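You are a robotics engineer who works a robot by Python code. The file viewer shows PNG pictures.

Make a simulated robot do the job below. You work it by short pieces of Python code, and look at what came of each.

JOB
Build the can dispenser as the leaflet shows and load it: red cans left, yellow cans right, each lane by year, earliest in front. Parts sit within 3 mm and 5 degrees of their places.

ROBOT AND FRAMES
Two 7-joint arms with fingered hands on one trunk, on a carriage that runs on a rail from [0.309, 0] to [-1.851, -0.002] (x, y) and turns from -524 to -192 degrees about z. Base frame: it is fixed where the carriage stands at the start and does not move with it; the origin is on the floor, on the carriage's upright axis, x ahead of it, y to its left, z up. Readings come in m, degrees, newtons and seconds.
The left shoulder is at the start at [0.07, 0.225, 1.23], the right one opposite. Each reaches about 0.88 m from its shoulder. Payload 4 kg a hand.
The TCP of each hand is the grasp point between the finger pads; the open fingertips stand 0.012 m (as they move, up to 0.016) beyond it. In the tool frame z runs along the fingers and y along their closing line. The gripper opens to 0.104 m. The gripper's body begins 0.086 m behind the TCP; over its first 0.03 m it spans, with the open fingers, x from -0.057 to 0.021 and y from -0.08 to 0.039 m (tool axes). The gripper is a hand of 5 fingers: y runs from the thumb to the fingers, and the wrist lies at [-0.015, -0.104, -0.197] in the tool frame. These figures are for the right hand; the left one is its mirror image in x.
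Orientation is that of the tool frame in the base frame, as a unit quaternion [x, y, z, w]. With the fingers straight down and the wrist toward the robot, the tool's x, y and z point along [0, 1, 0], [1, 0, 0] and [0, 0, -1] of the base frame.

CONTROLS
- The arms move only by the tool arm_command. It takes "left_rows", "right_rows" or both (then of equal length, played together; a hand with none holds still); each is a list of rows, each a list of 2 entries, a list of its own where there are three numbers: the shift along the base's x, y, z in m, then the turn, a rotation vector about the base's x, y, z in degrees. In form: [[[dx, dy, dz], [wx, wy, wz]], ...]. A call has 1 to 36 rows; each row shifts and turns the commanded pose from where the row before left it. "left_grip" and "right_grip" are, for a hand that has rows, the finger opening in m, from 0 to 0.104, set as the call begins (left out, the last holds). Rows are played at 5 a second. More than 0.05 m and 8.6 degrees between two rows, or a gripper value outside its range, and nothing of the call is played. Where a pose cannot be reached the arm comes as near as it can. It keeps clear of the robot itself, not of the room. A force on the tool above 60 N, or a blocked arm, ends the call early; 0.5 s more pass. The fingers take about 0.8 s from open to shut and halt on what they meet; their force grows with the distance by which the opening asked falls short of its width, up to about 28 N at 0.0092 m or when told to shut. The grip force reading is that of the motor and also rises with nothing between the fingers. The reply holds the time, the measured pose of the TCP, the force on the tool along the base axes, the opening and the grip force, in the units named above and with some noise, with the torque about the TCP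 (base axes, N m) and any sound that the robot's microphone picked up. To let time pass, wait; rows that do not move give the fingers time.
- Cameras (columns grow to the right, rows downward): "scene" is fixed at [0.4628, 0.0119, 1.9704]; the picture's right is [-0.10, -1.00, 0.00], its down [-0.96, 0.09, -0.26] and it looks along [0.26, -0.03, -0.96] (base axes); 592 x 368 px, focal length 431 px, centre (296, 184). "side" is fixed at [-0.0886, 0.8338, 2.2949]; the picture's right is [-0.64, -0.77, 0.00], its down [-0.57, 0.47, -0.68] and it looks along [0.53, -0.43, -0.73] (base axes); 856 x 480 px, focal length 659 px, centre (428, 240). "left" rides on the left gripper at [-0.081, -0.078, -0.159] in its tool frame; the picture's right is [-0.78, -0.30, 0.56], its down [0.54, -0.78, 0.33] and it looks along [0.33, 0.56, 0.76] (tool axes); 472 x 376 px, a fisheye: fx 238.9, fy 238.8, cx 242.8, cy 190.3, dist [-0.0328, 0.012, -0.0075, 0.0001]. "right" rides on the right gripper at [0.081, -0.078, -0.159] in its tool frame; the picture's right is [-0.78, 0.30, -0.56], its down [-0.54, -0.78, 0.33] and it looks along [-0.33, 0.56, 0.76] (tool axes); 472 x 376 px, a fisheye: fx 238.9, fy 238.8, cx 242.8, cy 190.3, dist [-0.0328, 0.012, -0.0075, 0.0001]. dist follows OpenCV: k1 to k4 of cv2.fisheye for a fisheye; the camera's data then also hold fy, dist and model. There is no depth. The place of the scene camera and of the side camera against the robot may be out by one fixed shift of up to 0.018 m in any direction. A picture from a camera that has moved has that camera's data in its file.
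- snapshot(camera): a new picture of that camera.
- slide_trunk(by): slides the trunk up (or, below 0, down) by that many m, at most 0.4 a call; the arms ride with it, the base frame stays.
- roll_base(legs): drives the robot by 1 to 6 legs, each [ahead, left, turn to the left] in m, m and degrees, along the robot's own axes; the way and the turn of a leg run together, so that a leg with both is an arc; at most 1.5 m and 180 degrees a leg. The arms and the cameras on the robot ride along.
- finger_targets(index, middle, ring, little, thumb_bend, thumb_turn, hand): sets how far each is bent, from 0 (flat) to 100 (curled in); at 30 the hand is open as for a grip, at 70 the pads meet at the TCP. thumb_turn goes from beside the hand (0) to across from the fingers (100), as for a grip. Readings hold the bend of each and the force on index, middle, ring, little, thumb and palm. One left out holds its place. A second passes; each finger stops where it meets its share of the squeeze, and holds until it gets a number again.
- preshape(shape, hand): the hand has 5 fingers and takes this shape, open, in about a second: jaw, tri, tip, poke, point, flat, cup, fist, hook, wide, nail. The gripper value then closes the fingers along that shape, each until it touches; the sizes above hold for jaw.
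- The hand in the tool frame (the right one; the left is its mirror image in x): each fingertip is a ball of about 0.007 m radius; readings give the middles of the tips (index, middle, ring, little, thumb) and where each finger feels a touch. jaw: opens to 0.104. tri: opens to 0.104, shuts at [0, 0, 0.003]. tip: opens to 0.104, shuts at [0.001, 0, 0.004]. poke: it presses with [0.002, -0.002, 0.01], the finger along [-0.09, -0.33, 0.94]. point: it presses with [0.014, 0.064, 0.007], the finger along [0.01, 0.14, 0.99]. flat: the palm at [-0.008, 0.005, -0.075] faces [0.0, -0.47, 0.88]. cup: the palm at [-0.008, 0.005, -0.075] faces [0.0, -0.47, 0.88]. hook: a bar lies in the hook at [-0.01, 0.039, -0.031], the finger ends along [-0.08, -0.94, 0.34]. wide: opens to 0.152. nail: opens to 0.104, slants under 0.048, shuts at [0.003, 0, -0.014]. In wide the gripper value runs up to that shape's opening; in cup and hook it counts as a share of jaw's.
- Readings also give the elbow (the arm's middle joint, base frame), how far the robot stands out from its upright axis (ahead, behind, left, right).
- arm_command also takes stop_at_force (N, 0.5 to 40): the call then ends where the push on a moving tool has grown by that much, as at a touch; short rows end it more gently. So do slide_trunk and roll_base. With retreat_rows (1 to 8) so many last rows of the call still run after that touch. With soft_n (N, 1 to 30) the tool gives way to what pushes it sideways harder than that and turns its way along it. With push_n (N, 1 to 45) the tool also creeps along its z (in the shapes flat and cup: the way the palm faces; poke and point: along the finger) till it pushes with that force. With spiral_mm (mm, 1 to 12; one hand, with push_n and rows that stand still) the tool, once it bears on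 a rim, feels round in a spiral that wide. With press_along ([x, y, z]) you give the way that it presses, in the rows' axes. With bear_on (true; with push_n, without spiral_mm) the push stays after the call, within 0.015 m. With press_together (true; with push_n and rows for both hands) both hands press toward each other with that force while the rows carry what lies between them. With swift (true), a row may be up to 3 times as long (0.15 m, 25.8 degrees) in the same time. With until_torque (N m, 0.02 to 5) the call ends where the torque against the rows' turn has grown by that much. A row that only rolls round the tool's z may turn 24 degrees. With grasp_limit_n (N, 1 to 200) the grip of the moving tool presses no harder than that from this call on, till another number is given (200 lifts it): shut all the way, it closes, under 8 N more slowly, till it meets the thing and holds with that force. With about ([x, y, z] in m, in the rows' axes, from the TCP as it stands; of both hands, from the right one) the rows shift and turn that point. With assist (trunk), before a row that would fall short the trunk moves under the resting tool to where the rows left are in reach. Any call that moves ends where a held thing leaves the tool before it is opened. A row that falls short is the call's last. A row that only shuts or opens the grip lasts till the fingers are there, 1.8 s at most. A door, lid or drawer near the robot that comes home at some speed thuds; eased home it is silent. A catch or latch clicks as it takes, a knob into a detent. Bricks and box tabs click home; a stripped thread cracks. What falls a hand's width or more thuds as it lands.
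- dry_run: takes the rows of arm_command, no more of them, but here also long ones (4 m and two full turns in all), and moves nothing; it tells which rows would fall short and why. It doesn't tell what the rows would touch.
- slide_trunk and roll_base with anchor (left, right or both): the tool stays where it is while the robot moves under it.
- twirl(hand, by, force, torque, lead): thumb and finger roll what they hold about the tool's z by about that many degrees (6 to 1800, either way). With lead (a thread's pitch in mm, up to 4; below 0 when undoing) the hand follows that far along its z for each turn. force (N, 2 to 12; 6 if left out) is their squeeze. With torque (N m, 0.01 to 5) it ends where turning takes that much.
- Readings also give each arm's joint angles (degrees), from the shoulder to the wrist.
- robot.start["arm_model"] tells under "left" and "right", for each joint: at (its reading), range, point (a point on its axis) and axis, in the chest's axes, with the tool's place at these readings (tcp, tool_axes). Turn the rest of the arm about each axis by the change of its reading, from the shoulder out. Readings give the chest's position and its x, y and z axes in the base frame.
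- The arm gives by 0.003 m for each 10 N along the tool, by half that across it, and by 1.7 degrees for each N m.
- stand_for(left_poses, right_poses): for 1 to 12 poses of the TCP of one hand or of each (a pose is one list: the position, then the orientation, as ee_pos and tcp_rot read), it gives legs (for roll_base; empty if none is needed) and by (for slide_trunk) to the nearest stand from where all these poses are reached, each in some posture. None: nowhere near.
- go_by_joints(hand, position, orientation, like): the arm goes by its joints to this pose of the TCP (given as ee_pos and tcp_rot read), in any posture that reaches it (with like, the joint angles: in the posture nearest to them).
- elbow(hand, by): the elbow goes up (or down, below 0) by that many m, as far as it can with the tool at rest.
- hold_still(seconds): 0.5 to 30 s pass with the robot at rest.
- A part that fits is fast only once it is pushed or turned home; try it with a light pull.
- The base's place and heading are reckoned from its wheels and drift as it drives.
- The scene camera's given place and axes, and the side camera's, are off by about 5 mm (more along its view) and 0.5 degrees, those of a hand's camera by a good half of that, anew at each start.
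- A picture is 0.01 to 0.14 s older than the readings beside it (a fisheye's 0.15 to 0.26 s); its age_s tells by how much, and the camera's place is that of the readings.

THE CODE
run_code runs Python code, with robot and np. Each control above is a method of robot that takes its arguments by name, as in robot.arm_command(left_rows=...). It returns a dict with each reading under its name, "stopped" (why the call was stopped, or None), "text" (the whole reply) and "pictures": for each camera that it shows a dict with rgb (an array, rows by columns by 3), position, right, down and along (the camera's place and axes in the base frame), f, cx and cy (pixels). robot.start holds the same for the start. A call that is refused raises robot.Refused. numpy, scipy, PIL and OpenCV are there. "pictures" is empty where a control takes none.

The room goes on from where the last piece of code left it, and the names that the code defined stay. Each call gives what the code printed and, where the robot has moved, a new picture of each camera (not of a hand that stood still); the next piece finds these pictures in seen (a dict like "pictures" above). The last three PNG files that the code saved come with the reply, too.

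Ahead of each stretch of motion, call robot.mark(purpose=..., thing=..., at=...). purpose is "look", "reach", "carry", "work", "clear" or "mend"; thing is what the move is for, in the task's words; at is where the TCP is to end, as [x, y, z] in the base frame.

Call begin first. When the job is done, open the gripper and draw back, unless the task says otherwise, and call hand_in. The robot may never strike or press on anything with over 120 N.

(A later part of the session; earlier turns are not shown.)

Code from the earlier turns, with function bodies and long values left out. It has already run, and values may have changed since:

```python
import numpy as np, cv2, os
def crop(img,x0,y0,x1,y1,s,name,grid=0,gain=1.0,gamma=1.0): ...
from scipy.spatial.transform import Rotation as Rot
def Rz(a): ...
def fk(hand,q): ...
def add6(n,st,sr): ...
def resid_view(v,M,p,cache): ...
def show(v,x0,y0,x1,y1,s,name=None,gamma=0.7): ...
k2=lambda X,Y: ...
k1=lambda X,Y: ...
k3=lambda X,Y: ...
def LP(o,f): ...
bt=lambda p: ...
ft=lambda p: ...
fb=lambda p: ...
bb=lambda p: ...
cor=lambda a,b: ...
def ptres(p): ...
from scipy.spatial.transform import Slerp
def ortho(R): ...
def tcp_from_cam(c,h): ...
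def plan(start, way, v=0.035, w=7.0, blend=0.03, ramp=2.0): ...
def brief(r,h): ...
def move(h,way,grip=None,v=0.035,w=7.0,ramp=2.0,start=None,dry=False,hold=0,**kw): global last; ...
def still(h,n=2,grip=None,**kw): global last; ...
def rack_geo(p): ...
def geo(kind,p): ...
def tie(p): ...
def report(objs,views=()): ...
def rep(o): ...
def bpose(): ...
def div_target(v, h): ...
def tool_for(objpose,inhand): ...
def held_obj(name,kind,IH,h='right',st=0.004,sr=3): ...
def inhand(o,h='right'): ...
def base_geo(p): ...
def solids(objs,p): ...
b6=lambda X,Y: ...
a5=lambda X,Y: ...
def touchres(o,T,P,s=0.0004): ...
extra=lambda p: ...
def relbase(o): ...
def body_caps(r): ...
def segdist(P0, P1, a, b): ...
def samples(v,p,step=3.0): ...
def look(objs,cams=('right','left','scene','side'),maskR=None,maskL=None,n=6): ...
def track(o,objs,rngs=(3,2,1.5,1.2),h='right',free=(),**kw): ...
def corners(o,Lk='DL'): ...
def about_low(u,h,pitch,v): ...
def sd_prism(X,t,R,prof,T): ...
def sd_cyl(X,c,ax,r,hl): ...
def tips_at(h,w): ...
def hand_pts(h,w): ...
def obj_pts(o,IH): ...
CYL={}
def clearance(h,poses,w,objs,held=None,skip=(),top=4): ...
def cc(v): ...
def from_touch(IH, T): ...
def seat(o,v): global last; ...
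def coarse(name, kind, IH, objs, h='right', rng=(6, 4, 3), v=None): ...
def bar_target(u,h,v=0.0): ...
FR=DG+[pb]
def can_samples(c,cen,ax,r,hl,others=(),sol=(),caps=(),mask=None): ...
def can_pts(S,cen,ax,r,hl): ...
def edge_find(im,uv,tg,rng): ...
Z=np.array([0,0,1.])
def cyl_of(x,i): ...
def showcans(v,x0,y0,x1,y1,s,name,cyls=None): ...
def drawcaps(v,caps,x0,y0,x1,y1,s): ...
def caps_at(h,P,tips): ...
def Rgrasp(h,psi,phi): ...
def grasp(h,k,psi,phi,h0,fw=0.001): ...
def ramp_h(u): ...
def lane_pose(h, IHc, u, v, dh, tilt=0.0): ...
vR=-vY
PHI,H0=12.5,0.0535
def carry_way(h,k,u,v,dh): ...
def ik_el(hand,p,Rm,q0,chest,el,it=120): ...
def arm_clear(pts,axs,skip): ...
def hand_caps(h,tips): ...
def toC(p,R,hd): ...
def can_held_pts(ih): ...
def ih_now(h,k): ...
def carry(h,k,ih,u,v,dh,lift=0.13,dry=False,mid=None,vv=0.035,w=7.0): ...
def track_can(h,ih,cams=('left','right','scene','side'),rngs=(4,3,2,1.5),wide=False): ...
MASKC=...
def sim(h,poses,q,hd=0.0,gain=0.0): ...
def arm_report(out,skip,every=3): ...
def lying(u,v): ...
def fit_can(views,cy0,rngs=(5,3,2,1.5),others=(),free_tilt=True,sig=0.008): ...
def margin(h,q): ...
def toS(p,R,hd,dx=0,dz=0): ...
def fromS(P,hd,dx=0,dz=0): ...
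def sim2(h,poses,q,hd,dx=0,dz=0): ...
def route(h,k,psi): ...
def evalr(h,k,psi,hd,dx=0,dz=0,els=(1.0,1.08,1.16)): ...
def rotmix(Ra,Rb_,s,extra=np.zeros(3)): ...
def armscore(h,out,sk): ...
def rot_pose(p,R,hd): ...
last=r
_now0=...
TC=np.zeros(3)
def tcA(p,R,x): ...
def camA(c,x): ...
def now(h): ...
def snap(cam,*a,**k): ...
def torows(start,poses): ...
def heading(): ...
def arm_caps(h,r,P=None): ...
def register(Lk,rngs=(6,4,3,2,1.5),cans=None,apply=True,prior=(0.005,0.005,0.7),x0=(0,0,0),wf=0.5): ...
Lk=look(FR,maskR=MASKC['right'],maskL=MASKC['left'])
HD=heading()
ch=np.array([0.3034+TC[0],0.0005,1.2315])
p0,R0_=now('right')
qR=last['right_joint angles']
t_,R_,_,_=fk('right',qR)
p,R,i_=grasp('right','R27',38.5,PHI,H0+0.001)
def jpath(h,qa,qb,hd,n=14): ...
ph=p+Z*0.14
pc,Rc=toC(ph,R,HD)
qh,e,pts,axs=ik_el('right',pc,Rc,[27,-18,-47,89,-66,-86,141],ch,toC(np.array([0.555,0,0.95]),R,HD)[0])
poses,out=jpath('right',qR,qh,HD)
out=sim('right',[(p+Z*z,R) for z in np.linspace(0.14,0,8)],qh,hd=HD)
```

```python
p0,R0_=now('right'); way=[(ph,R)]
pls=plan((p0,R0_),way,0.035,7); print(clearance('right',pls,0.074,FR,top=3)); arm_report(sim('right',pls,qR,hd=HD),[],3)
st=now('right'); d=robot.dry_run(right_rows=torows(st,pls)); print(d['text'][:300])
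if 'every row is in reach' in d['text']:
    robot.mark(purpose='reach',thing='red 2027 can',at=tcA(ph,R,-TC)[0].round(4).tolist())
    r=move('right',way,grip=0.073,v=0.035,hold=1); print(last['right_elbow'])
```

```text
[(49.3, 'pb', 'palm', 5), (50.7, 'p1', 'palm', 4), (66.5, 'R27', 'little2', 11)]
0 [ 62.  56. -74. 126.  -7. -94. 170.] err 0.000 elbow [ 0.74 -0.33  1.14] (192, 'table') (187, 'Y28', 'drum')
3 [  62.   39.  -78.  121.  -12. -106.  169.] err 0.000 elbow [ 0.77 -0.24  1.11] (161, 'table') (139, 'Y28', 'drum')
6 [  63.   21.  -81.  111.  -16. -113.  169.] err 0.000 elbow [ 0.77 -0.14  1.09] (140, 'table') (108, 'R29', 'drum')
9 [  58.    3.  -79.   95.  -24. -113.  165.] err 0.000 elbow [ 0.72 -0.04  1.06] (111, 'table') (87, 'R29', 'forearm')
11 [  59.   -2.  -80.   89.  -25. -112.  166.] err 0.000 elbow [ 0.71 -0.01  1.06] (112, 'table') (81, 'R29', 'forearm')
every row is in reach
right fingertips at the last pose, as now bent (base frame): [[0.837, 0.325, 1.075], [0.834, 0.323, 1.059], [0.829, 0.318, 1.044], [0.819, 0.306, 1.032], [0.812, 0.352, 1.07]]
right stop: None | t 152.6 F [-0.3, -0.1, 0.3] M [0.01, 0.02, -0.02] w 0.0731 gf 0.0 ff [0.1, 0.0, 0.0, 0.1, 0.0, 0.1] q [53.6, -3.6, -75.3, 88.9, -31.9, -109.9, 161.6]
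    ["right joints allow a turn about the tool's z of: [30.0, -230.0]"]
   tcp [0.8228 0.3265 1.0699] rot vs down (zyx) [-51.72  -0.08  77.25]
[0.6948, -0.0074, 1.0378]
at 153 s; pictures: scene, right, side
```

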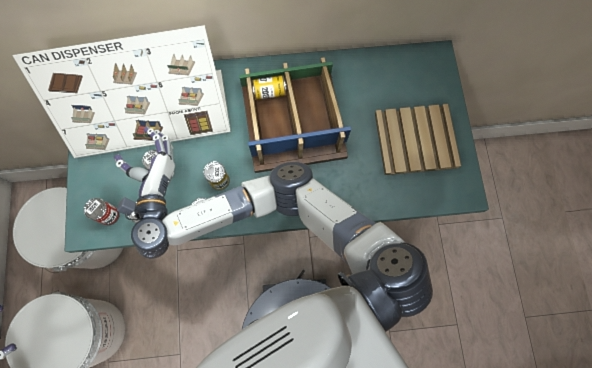

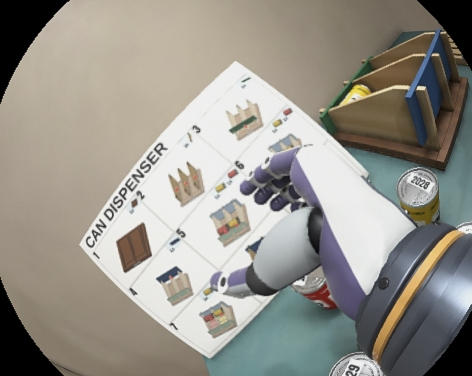

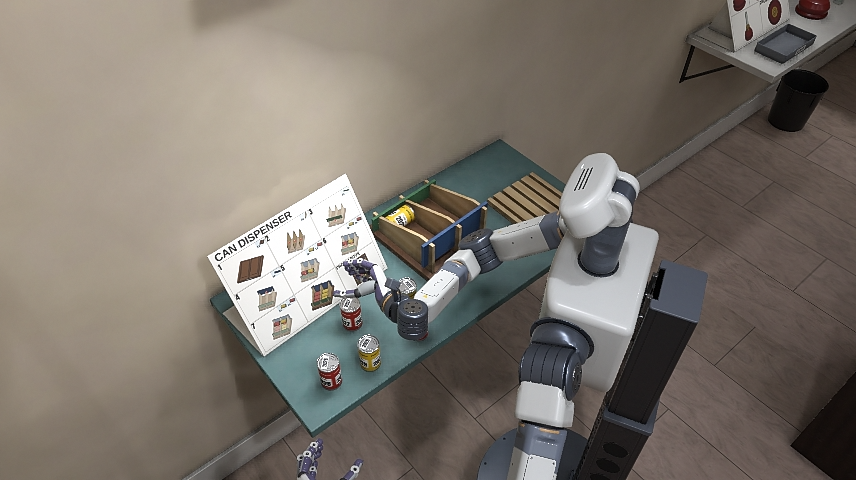

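```python
r=robot.elbow(hand='right',by=-0.083); last=r; print(r['stopped'],r['right_elbow'],r['right_joint angles'],now('right')[0])
Lk=look(FR,maskR=MASKC['right'],maskL=MASKC['left'])
x=register({'right':Lk['right']},apply=False,rngs=(4,3,2,1.5),prior=(0.006,0.004,1))
showcans(Lk['right'],272,20,472,376,3,'a.png')
show(Lk['right'],300,20,472,190,5,'b.png')
x=register(Lk,apply=False,rngs=(4,3,2,1.5),prior=(0.006,0.004,1))
showcans(Lk['left'],200,160,400,320,5,'c.png')
```

```text
None [0.6278, -0.003, 0.9809] [38.6, -10.0, -59.2, 89.0, -51.7, -98.3, 148.1] [0.8235 0.3263 1.0709]
reg [ 2.5 -2.9] 0.3 views [ 0.07 -0.18 -2.02  0.16  0.16  0.03] n [559] 37 med 0.25 inl 305
reg [ 2.1 -0.3] 0.36 views [ 0.01 -0.51 -1.35  0.07  0.12 -0.04  0.05  0.49 -0.09  0.07  0.02  0.1 ] n [554, 69] 293 med 0.26 inl 449
at 154 s; pictures: scene, side, a.png, b.png, c.png
```

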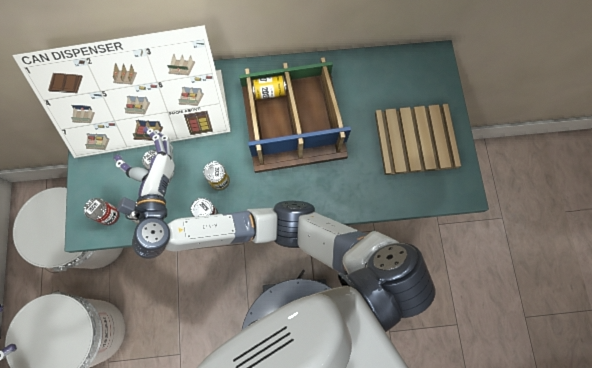

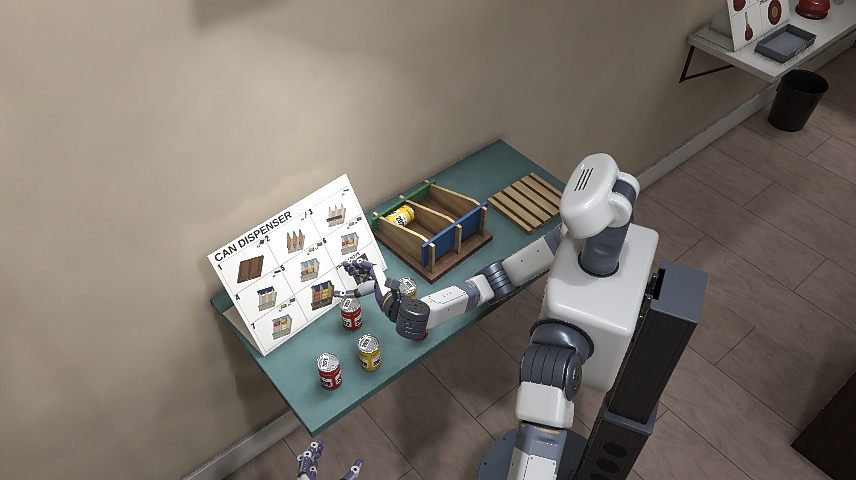

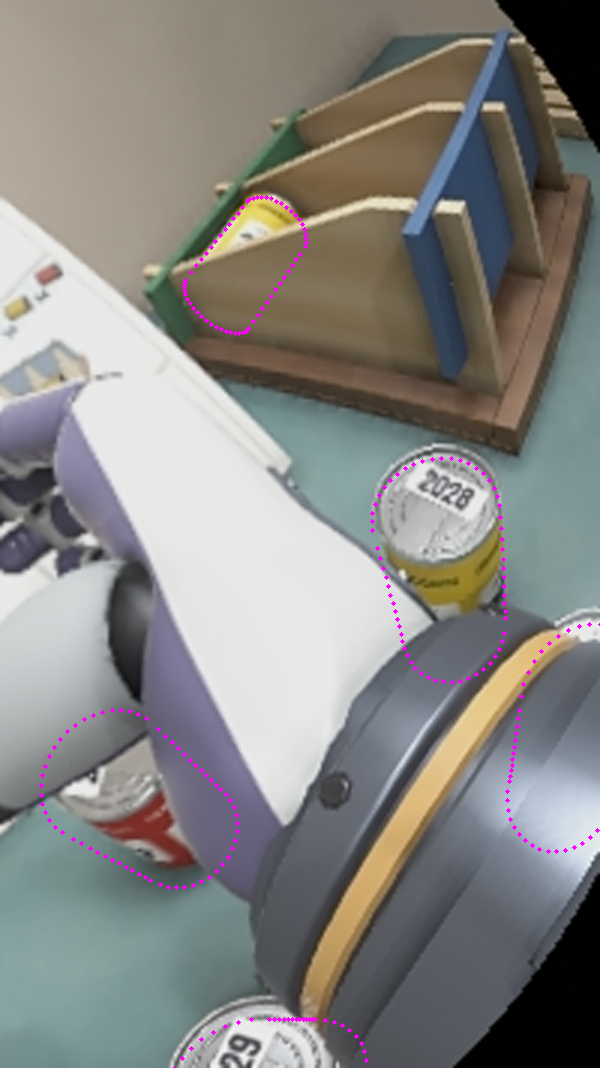

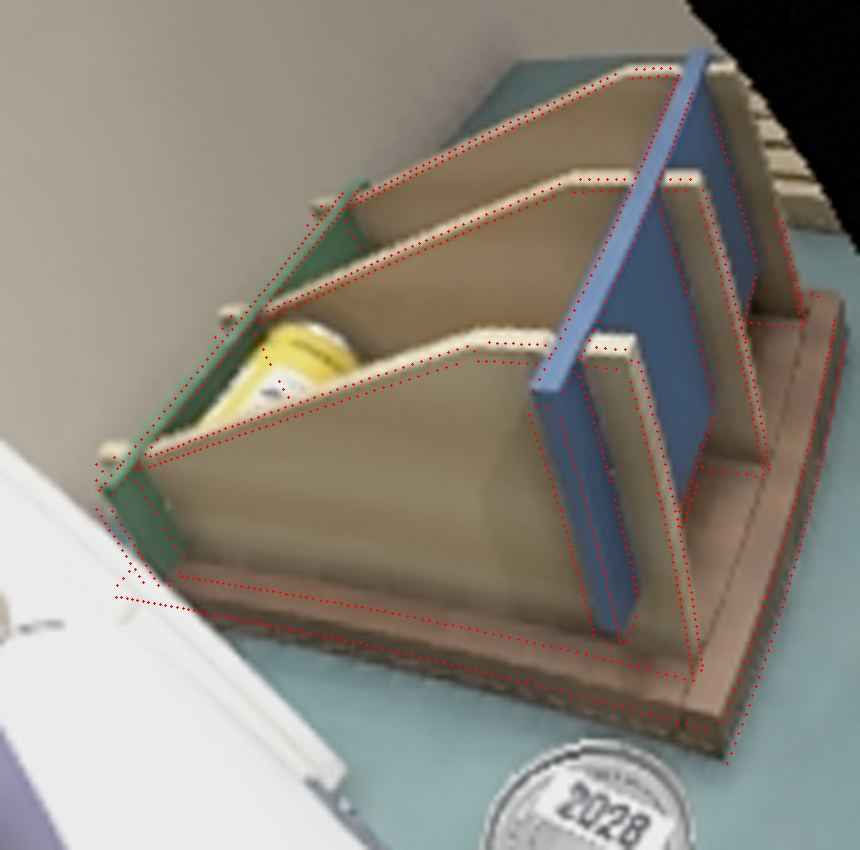

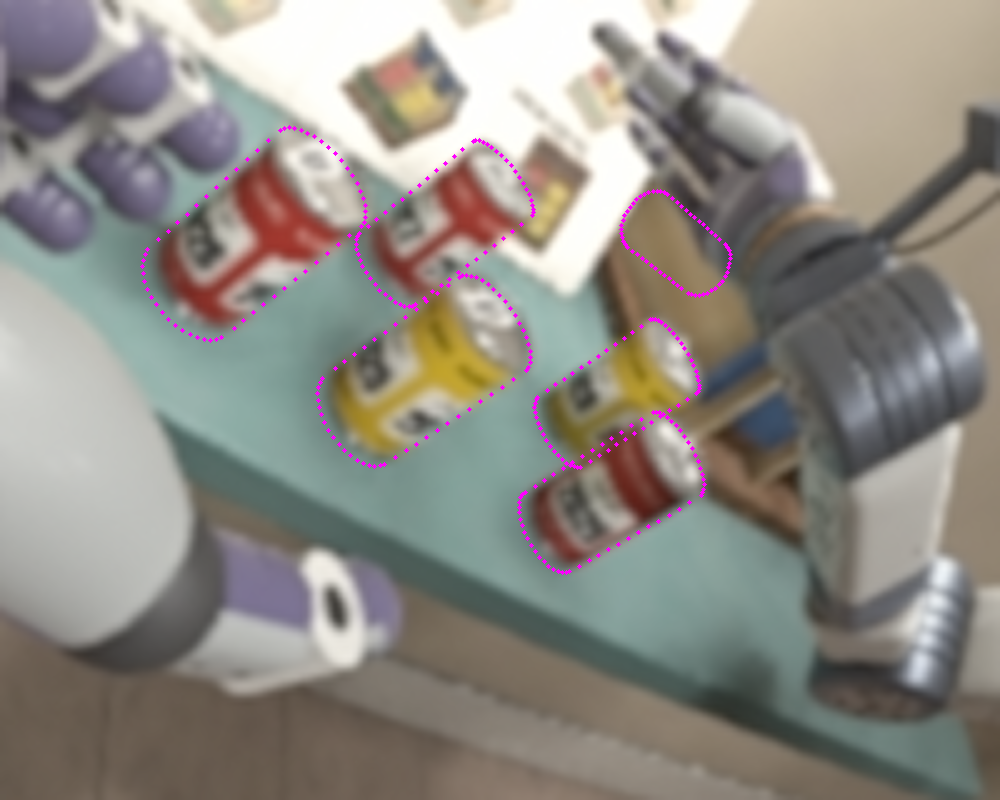

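```python
print(r['text'])
print(Lk['left']['c0']['position'],Lk['left']['c0']['along'],Lk['left']['c0']['spread'])
print(_now0('left'))
for th in (0,0.4,0.8,1.2,1.6):
    x=register(Lk,apply=False,x0=(0,0,th),rngs=(4,3,2,1.5),prior=(0.01,0.01,2))
```

```text
clock: 153.6
left_ee_pos: [0.4575, 0.5999, 1.0712]
left_tcp_rot: [0.418, 0.658, -0.337, 0.528]
left_contact_force: [1.1, -0.7, 0.2]
left_moment: [0.01, 0.03, -0.02]
left_gripper_width: 0.0758
left_grasp_force: 0.0
left_shape: jaw
left_bend: [41.0, 42.0, 41.0, 43.0, 41.0, 99.0]
left_finger forces: [0.0, 0.0, 0.0, 0.1, 0.0, 0.0]
left_fingertips: [[-0.0058, 0.0441, 0.0043], [0.0108, 0.0446, 0.004], [0.0283, 0.045, 0.0005], [0.0424, 0.0457, -0.0132], [-0.0002, -0.0455, 0.0036]]
left_joint angles: [-17.6, 55.6, 37.3, 84.2, 133.6, -81.8, 4.7]
left_elbow: [0.0988, 0.4728, 1.0524]
right_ee_pos: [0.8208, 0.3376, 1.0712]
right_tcp_rot: [0.735, 0.266, 0.588, -0.21]
right_contact_force: [-0.1, 0.8, -0.1]
right_moment: [-0.02, -0.05, 0.0]
right_gripper_width: 0.0731
right_grasp_force: 0.1
right_shape: jaw
right_bend: [42.0, 42.0, 42.0, 43.0, 42.0, 99.0]
right_finger forces: [0.0, 0.1, 0.0, 0.0, 0.0, 0.0]
right_fingertips: [[0.0066, 0.0429, 0.0038], [-0.0109, 0.0432, 0.0033], [-0.0283, 0.0435, 0.0002], [-0.0419, 0.0441, -0.0133], [0.0, -0.0436, 0.0026]]
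right_joint angles: [38.6, -10.0, -59.2, 89.0, -51.7, -98.3, 148.1]
right_elbow: [0.6278, -0.003, 0.9809]
right hand out of reach, approached as far as the arm can: row 1
trunk travel left (down, up): [-0.728, 0.212]
robot x, y, heading: [0.3039, 0.0052, 26.7]
stands out: [0.638, 2.177, 1.185, 0.288]
chest position: [0.3044, -0.0001, 1.2332]
chest axes: [[0.8919, 0.4523, 0.0002], [-0.4523, 0.8919, -0.0002], [-0.0003, 0.0001, 1.0]]
[0.3372 0.6902 1.1838] [ 0.7799 -0.3873 -0.4917] [0. 0. 0.]
(array([0.4563, 0.5995, 1.0698]), array([[-0.0959,  0.9049,  0.4148],
       [ 0.1935,  0.4257, -0.8839],
       [-0.9764, -0.0045, -0.2159]]))
reg [ 2.2 -0.5] 0.37 views [-0.   -0.52 -1.45  0.1   0.12 -0.05  0.03  0.51 -0.13  0.07  0.03  0.1 ] n [552, 68] 290 med 0.25 inl 453
reg [ 1.1 -0.1] 0.87 views [ 0.02 -0.5  -1.63  0.09  0.16 -0.04 -0.01  0.5  -0.29  0.04  0.03  0.09] n [574, 68] 321 med 0.16 inl 654
reg [0.7 0. ] 0.95 views [-0.05 -0.46 -1.25  0.08  0.15 -0.04  0.06  0.46 -0.32  0.03  0.02  0.09] n [571, 70] 327 med 0.17 inl 651
reg [ 0.8 -0.2] 0.97 views [-0.06 -0.47 -1.32  0.07  0.15 -0.04  0.07  0.47 -0.38  0.03  0.03  0.09] n [571, 69] 332 med 0.17 inl 651
reg [ 0.3 -0.2] 1.04 views [-0.14 -0.53 -0.92  0.08  0.09 -0.04  0.14  0.53 -0.34  0.03  0.02  0.1 ] n [569, 66] 340 med 0.19 inl 594
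at 154 s; pictures: none, as the robot has not moved
```

```python
x=register(Lk,apply=True,x0=(0.001,0,0.9),rngs=(3,2,1.5),prior=(0.01,0.01,2)); HD=heading(); print(TC,HD)
ch=np.array([0.3034+TC[0],0.0005,1.232])
showcans(Lk['right'],272,20,472,376,3,'a.png'); showcans(Lk['left'],200,160,400,320,5,'c.png')
qR=last['right_joint angles']; p0,R0_=now('right'); print(p0,ph)
p,R,i_=grasp('right','R27',38.5,PHI,H0+0.001)
pls=plan((p0,R0_),[(p+Z*0.11,R),(p,R)],0.02,5); out=sim('right',pls,qR,hd=HD); arm_report(out,['R27'],2)
print(robot.dry_run(right_rows=torows((p0,R0_),pls))['text'])
```

```text
reg [0.4 0.6] 0.9 views [-0.07 -0.39 -1.12  0.08  0.1  -0.04  0.07  0.39 -0.2   0.02  0.02  0.08] n [576, 70] 326 med 0.18 inl 622
[-0.0032  0.0002 -0.1949] 26.695584814160853
[0.8187 0.335  1.0709] [0.8231 0.3262 1.0705]
0 [ 38. -10. -59.  89. -52. -98. 148.] err 0.000 elbow [ 0.62 -0.01  0.98] (33, 'table') (57, 'table', 'forearm')
2 [ 36.  -8. -60.  87. -53. -97. 152.] err 0.000 elbow [ 0.62 -0.02  0.97] (25, 'table') (49, 'R29', 'forearm')
4 [ 34.  -7. -61.  84. -54. -95. 157.] err 0.000 elbow [ 0.61 -0.03  0.96] (17, 'table') (30, 'R29', 'forearm')
6 [ 32.  -7. -63.  79. -55. -92. 163.] err 0.000 elbow [ 0.6  -0.03  0.95] (13, 'table') (17, 'R29', 'forearm')
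8 [ 31.  -7. -64.  75. -55. -90. 167.] err 0.000 elbow [ 0.6  -0.03  0.95] (13, 'table') (16, 'R29', 'forearm')
9 [ 31.  -7. -64.  75. -56. -90. 167.] err 0.000 elbow [ 0.6  -0.03  0.95] (13, 'table') (16, 'R29', 'forearm')
every row is in reach
right fingertips at the last pose, as now bent (base frame): [[0.857, 0.297, 0.935], [0.854, 0.295, 0.918], [0.849, 0.289, 0.902], [0.837, 0.279, 0.891], [0.801, 0.363, 0.929]]
at 154 s; pictures: scene, side, a.png, c.png
```

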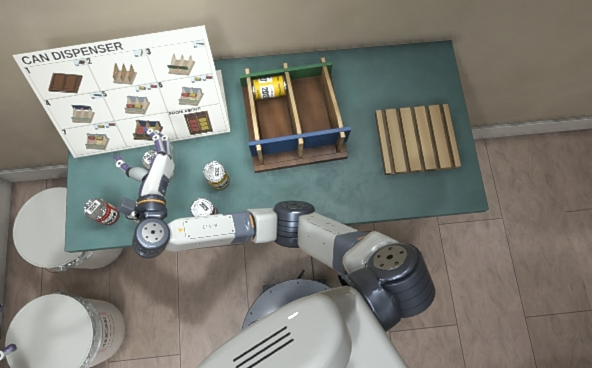

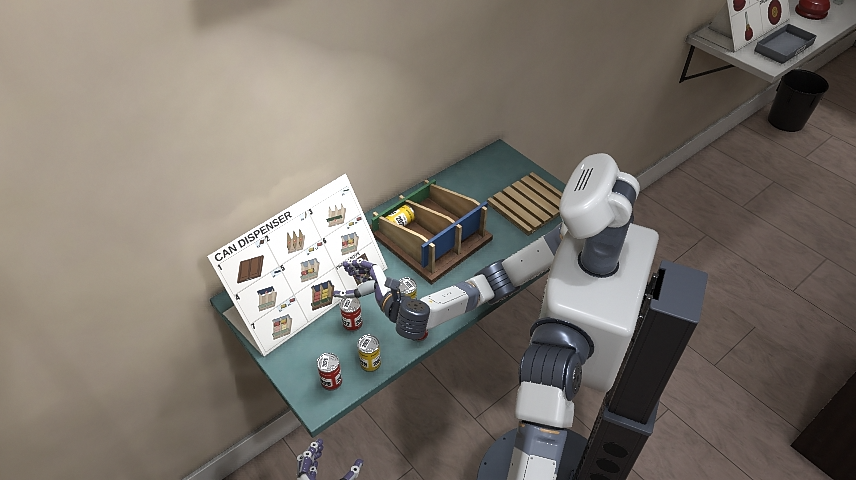

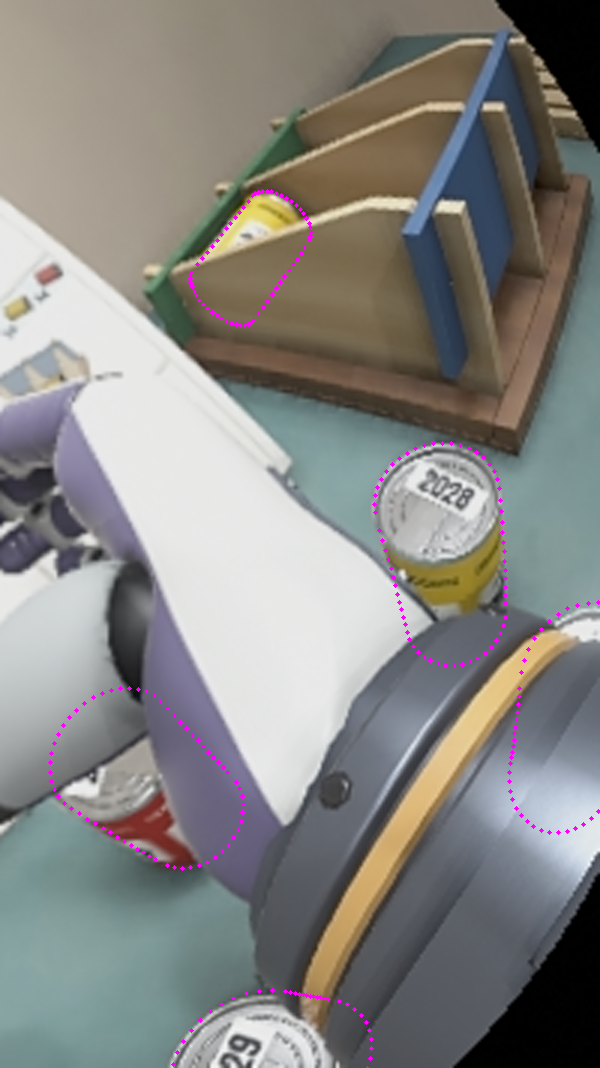

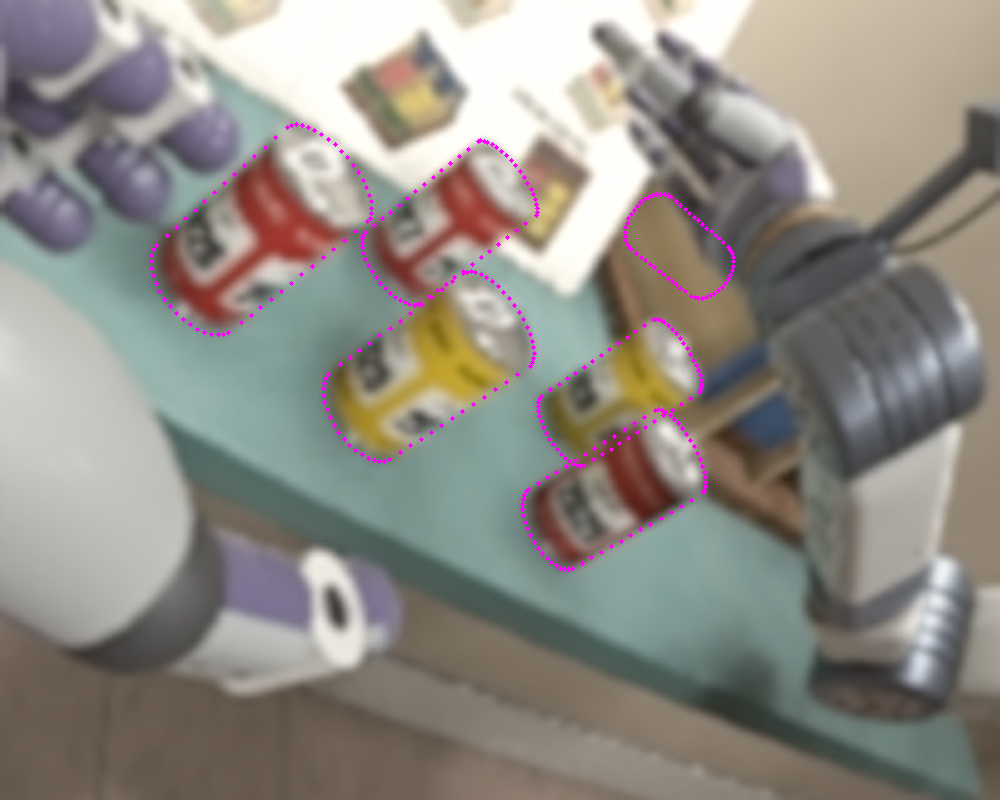

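```python
robot.mark(purpose='reach',thing='red 2027 can',at=tcA(p,R,-TC)[0].round(4).tolist())
r=move('right',[(p+Z*0.11,R),(p+Z*0.045,R)],v=0.02,w=5,hold=2); print(last['right_elbow'],now('right')[0]-p)
Lk=look(FR,maskR=MASKC['right'],maskL=MASKC['left'])
x=register(Lk,apply=False,rngs=(3,2,1.5),prior=(0.003,0.003,0.3))
crop(Lk['left']['c'],200,160,420,330,5,'a.png',gamma=0.9); crop(Lk['scene']['c'],80,110,340,280,4,'b.png',gamma=0.9); crop(Lk['side']['c'],300,240,540,400,4,'c.png',gamma=0.9)
P=now('right'); print(clearance('right',[(P[0]-Z*z,P[1]) for z in (0,0.015,0.03,0.045)],0.073,FR,skip=['R27'],top=4))
```

```text
right stop: None | t 155.5 F [-0.2, -0.7, 0.4] M [0.04, 0.0, -0.01] w 0.0731 gf 0.2 ff [0.0, 0.1, 0.0, 0.0, 0.1, 0.0] q [46.1, -2.2, -79.2, 80.8, -35.8, -103.4, 172.1]
    ["right joints allow a turn about the tool's z of: [20.0, -280.0]"]
   tcp [0.8234 0.3271 0.974 ] rot vs down (zyx) [-51.23   0.19  77.64]
[0.6718, -0.0288, 1.0008] [0.0003 0.0008 0.0435]
reg [-0.7 -0.1] -0.08 views [-0.03 -0.39 -0.79  0.03 -0.03 -0.04 -0.04  0.38 -0.53  0.09  0.07  0.05] n [537, 84] 288 med 0.2 inl 551
[(5.8, 'table', 'little2', 3), (10.8, 'Y29', 'wrist', 2), (11.3, 'R29', 'wrist', 2), (36.6, 'Y28', 'palm', 0)]
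at 156 s; pictures: scene, right, side, a.png, b.png, c.png
```

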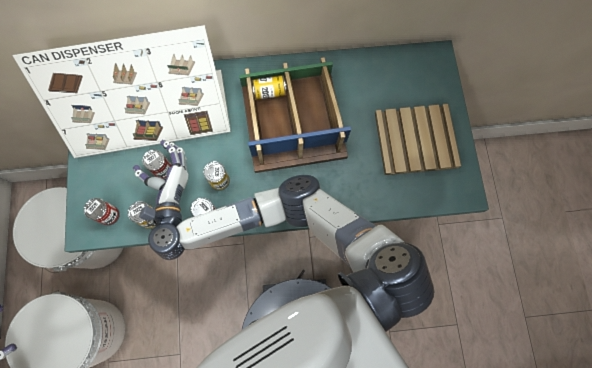

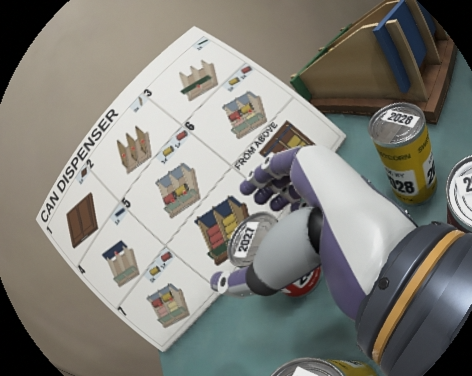

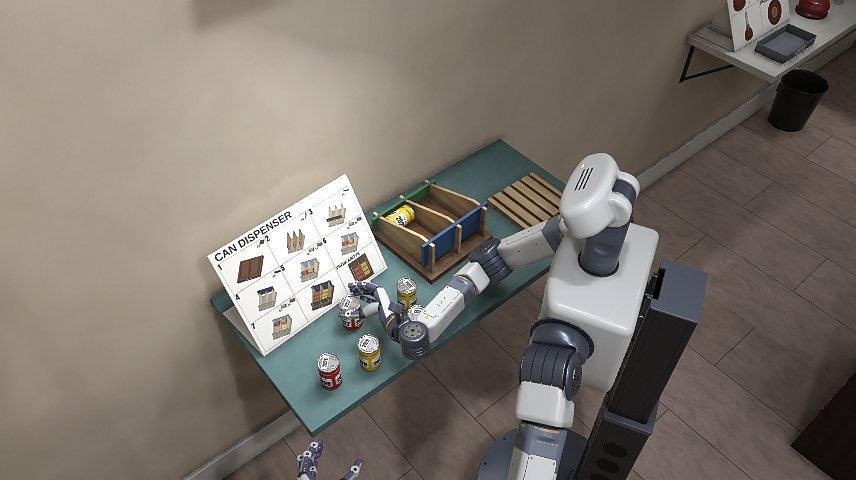

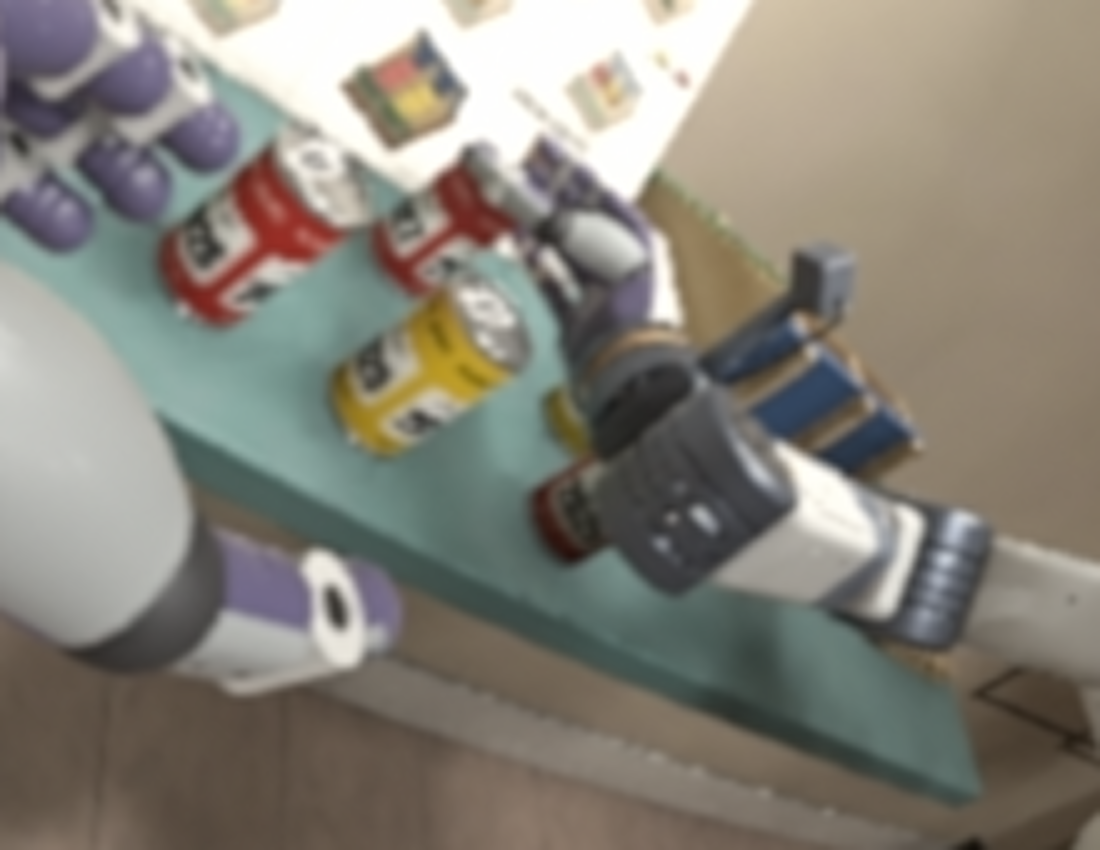

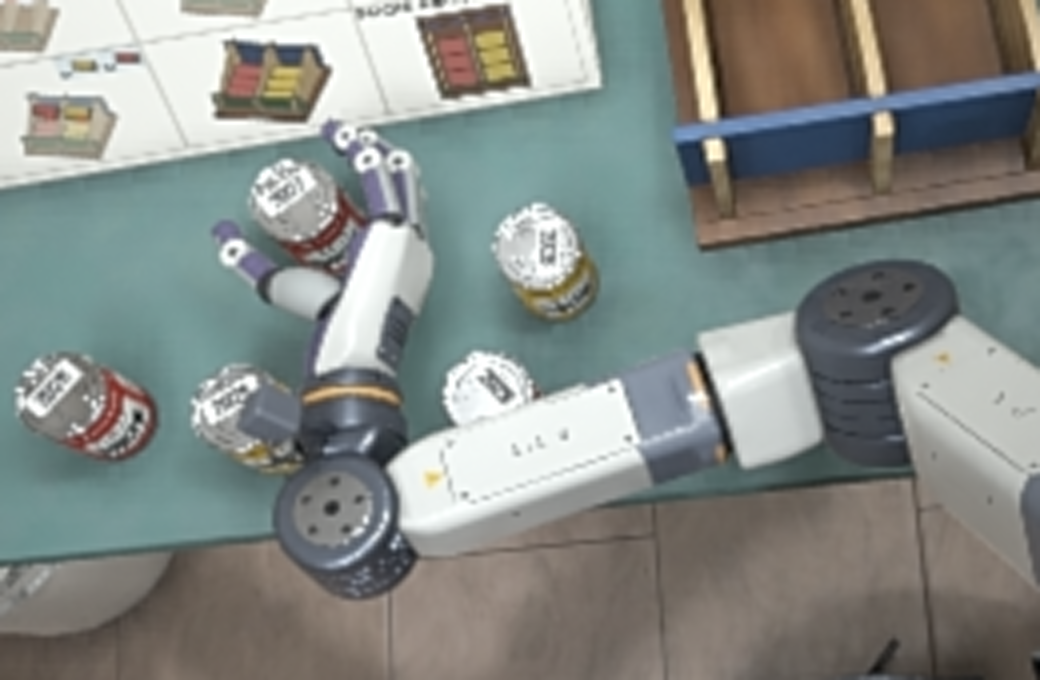

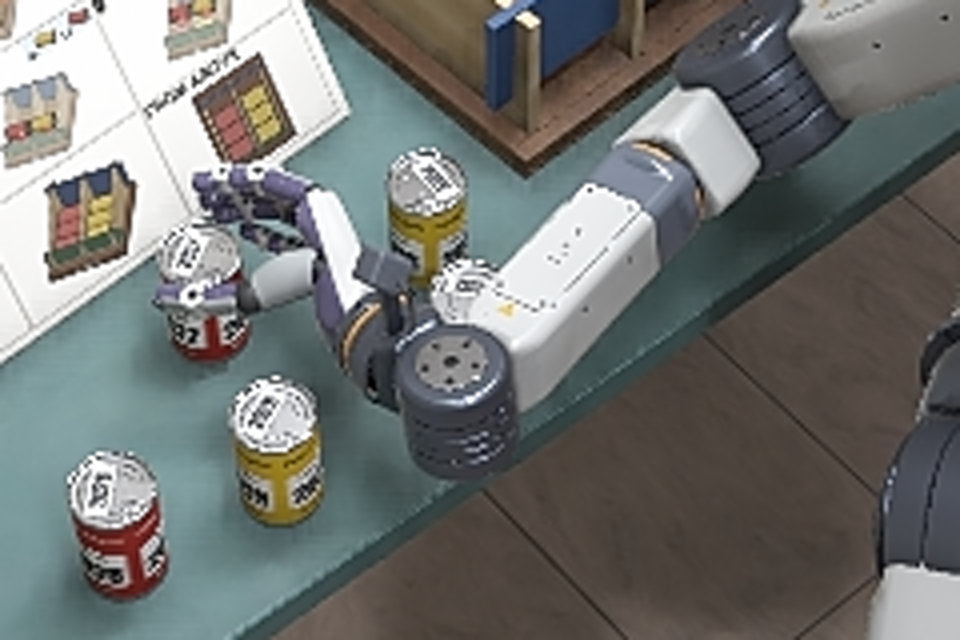

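```python
qR=last['right_joint angles']; P=now('right')
pg_=p+Z*0.001
pls=plan(P,[(pg_,R)],0.005,2,ramp=1); out=sim('right',pls,qR,hd=HD); arm_report(out,['R27'],2)
d=robot.dry_run(right_rows=torows(P,pls))['text']; print(d)
if 'every row is in reach' in d:
    r=move('right',[(pg_,R)],v=0.005,w=2,ramp=1,hold=1,stop_at_force=3.5); print(last['right_elbow'],now('right')[0]-p)
    c=snap('scene'); crop(c,80,110,340,280,4,'b.png',gamma=0.9); crop(snap('side'),300,240,540,400,4,'c.png',gamma=0.9)
```

```text
0 [  44.   -3.  -77.   80.  -38. -102.  170.] err 0.000 elbow [ 0.66 -0.03  0.99] (46, 'table') (12, 'R29', 'forearm')
2 [  42.   -3.  -76.   79.  -41. -100.  170.] err 0.000 elbow [ 0.65 -0.03  0.98] (39, 'table') (9, 'R29', 'forearm')
4 [ 40.  -4. -74.  78. -43. -99. 170.] err 0.000 elbow [ 0.64 -0.03  0.98] (31, 'table') (7, 'R29', 'forearm')
6 [ 38.  -4. -72.  76. -46. -97. 170.] err 0.000 elbow [ 0.63 -0.03  0.97] (24, 'table') (7, 'R29', 'forearm')
8 [ 36.  -5. -70.  75. -48. -95. 170.] err 0.000 elbow [ 0.62 -0.03  0.96] (18, 'table') (9, 'R29', 'forearm')
9 [ 36.  -5. -70.  75. -49. -94. 170.] err 0.000 elbow [ 0.62 -0.03  0.96] (17, 'table') (10, 'R29', 'forearm')
every row is in reach
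right fingertips at the last pose, as now bent (base frame): [[0.857, 0.296, 0.937], [0.854, 0.294, 0.921], [0.849, 0.288, 0.905], [0.836, 0.278, 0.894], [0.801, 0.363, 0.932]]
right stop: None | t 157.9 F [-0.3, 0.0, 0.3] M [-0.02, 0.01, -0.03] w 0.0731 gf 0.1 ff [0.0, 0.1, 0.1, 0.0, 0.0, 0.0] q [38.5, -4.3, -74.1, 74.9, -44.4, -97.2, 173.0]
    ["right joints allow a turn about the tool's z of: [10.0, -290.0]"]
   tcp [0.8249 0.3249 0.9306] rot vs down (zyx) [-51.75   0.28  77.53]
[0.6406, -0.0299, 0.973] [ 0.0018 -0.0013  0.0001]
at 158 s; pictures: scene, right, side, b.png, c.png
```

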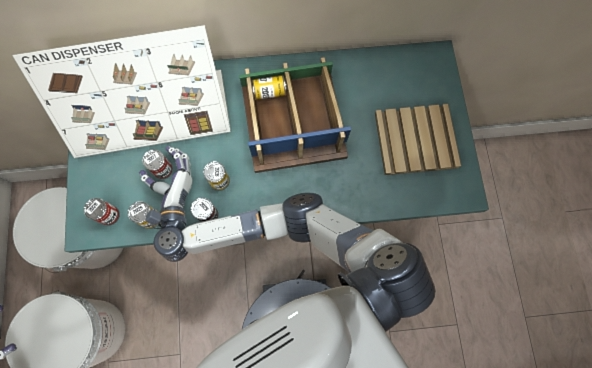

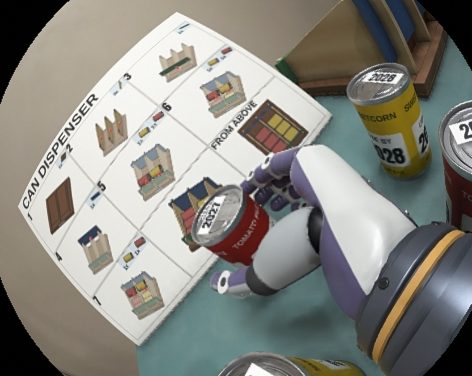

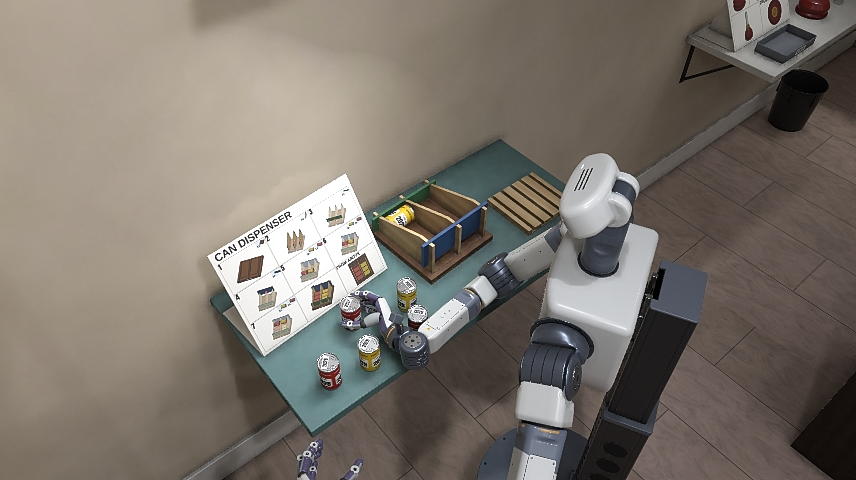

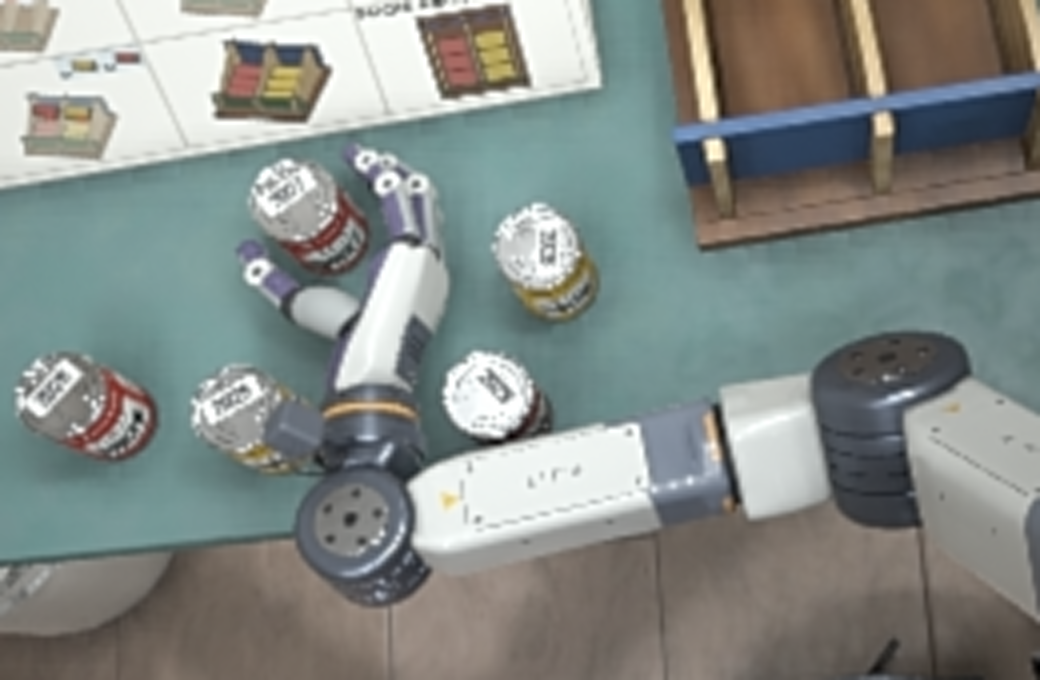

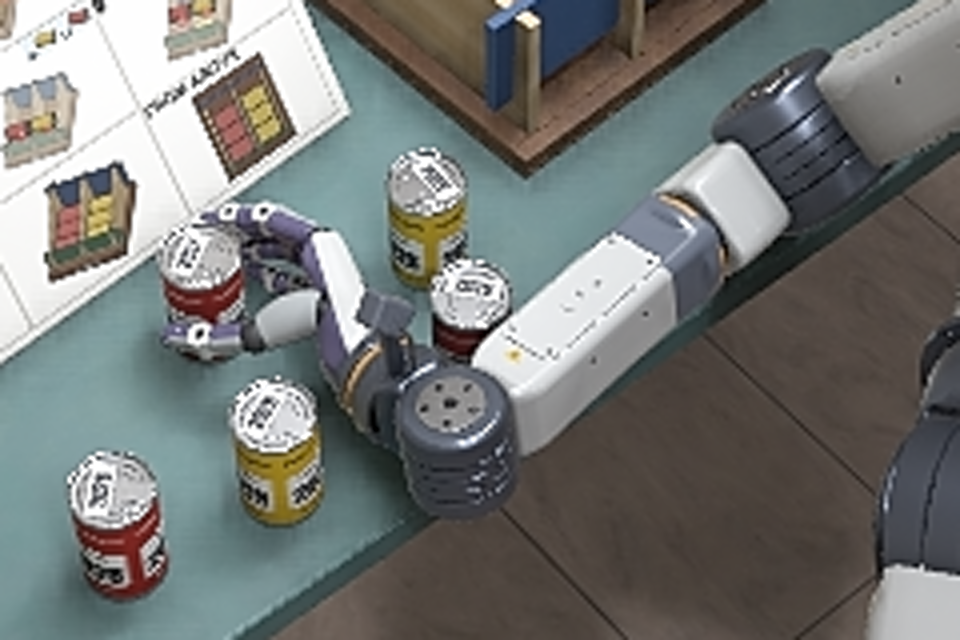

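```python
r=still('right',8,grip=0.0,grasp_limit_n=16)
print(last['right_touch'])
ihR=ih_now('right','R27'); print(ihR)
ih2,cy2,Lk=track_can('right',ihR); print(cy2[0]-CYL['R27'][0],cy2[1])
showcans(Lk['right'],160,130,340,320,5,'a.png',[cy2])
qR=last['right_joint angles']; P=now('right')
pl,Rl=lane_pose('right',ih2,0.032,vR,0.085)
Rm=Slerp([0,1],Rot.from_matrix([P[1],Rl]))(0.8).as_matrix(); pm=P[0]+(pl-P[0])*0.8; pm[2]=1.10
way=[(P[0]+Z*0.13,P[1]),(pm,Rm),(pl+Z*0.025,Rl),(pl,Rl)]
pls=plan(P,way); print(len(pls),clearance('right',pls[2:],0.052,FR,held=can_held_pts(ih2),skip=['R27'],top=5))
arm_report(sim('right',pls+[(pl-Z*0.085,Rl)],qR,hd=HD),['R27'],2)
print(robot.dry_run(right_rows=torows(P,pls+[(pl-Z*0.04,Rl),(pl-Z*0.085,Rl)]))['text'])
```

```text
right stop: None | t 160.7 F [0.6, -0.7, -0.1] M [-0.04, 0.01, 0.0] w 0.0438 gf 15.9 ff [8.1, 4.8, 2.1, 0.1, 14.7, 0.1] q [38.5, -4.3, -74.1, 74.9, -44.4, -97.1, 172.9]
    ["right joints allow a turn about the tool's z of: [10.0, -290.0]"]
   tcp [0.8252 0.3252 0.9306] rot vs down (zyx) [-51.74   0.19  77.48]
[[0.006, 0.0214, 0.0018], [-0.0109, 0.0224, 0.0022], [-0.0277, 0.024, 0.0001], None, [-0.0001, -0.029, 0.0016]]
(array([-0.0113, -0.0038,  0.0004]), array([ 0.9762, -0.0033, -0.2168]))
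can rel base mm [-90.9 363.5  20.8] yaw 68.2 tilt 87.1 n [42, 25, 36, 49] res 0.39 moved [-0.3 -1.8  0.3]
  view left56 [0.1, 0.0, 0.1] [-0.03, -0.03, 0.04]
  view right56 [-1.4, -0.6, -0.1] [-0.01, 0.02, -0.09]
[-0.0014 -0.0005  0.0003] [-0.0487  0.0159  0.9987]
22 [(13.2, 'p3', 'held', 19), (13.7, 'p2', 'held', 19), (23.1, 'R29', 'wrist', 0), (23.7, 'Y29', 'wrist', 0), (35.1, 'Y28', 'palm', 0)]
0 [ 37.  -5. -71.  76. -47. -96. 170.] err 0.000 elbow [ 0.63 -0.03  0.97] (20, 'table') (7, 'R29', 'forearm')
2 [ 39.  -4. -69.  82. -46. -99. 164.] err 0.000 elbow [ 0.64 -0.03  0.98] (29, 'table') (19, 'R29', 'forearm')
4 [  43.   -3.  -66.   91.  -43. -103.  154.] err 0.000 elbow [ 0.66 -0.03  0.99] (44, 'table') (54, 'R29', 'forearm')
6 [  45.    4.  -62.  103.  -34. -105.  139.] err 0.000 elbow [ 0.69 -0.07  1.  ] (51, 'table') (75, 'table', 'forearm')
8 [  46.   13.  -57.  113.  -21. -107.  123.] err 0.000 elbow [ 0.71 -0.11  1.01] (63, 'table') (87, 'table', 'forearm')
10 [  48.   22.  -50.  119.   -7. -109.  110.] err 0.000 elbow [ 0.74 -0.16  1.03] (83, 'table') (107, 'table', 'forearm')
12 [  51.   30.  -44.  120.    7. -111.   96.] err 0.000 elbow [ 0.75 -0.2   1.05] (108, 'table') (132, 'table', 'forearm')
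14 [  54.   37.  -40.  118.   20. -112.   83.] err 0.000 elbow [ 0.76 -0.24  1.08] (135, 'table') (159, 'table', 'forearm')
16 [  57.   43.  -39.  114.   28. -111.   69.] err 0.000 elbow [ 0.76 -0.27  1.1 ] (158, 'table') (182, 'table', 'forearm')
18 [  56.   49.  -42.  110.   32. -108.   57.] err 0.000 elbow [ 0.75 -0.3   1.11] (167, 'table') (191, 'table', 'forearm')
20 [  53.   51.  -44.  107.   32. -104.   52.] err 0.000 elbow [ 0.75 -0.31  1.11] (164, 'table') (188, 'table', 'forearm')
22 [ 44.  51. -47. 104.  25. -93.  56.] err 0.000 elbow [ 0.73 -0.32  1.08] (134, 'table') (158, 'table', 'forearm')
every row is in reach
right fingertips at the last pose, as now bent (base frame): [[1.0, -0.062, 0.926], [1.002, -0.079, 0.93], [1.003, -0.094, 0.938], [1.013, -0.105, 0.953], [0.941, -0.07, 0.929]]
at 161 s; pictures: scene, right, side, a.png
```

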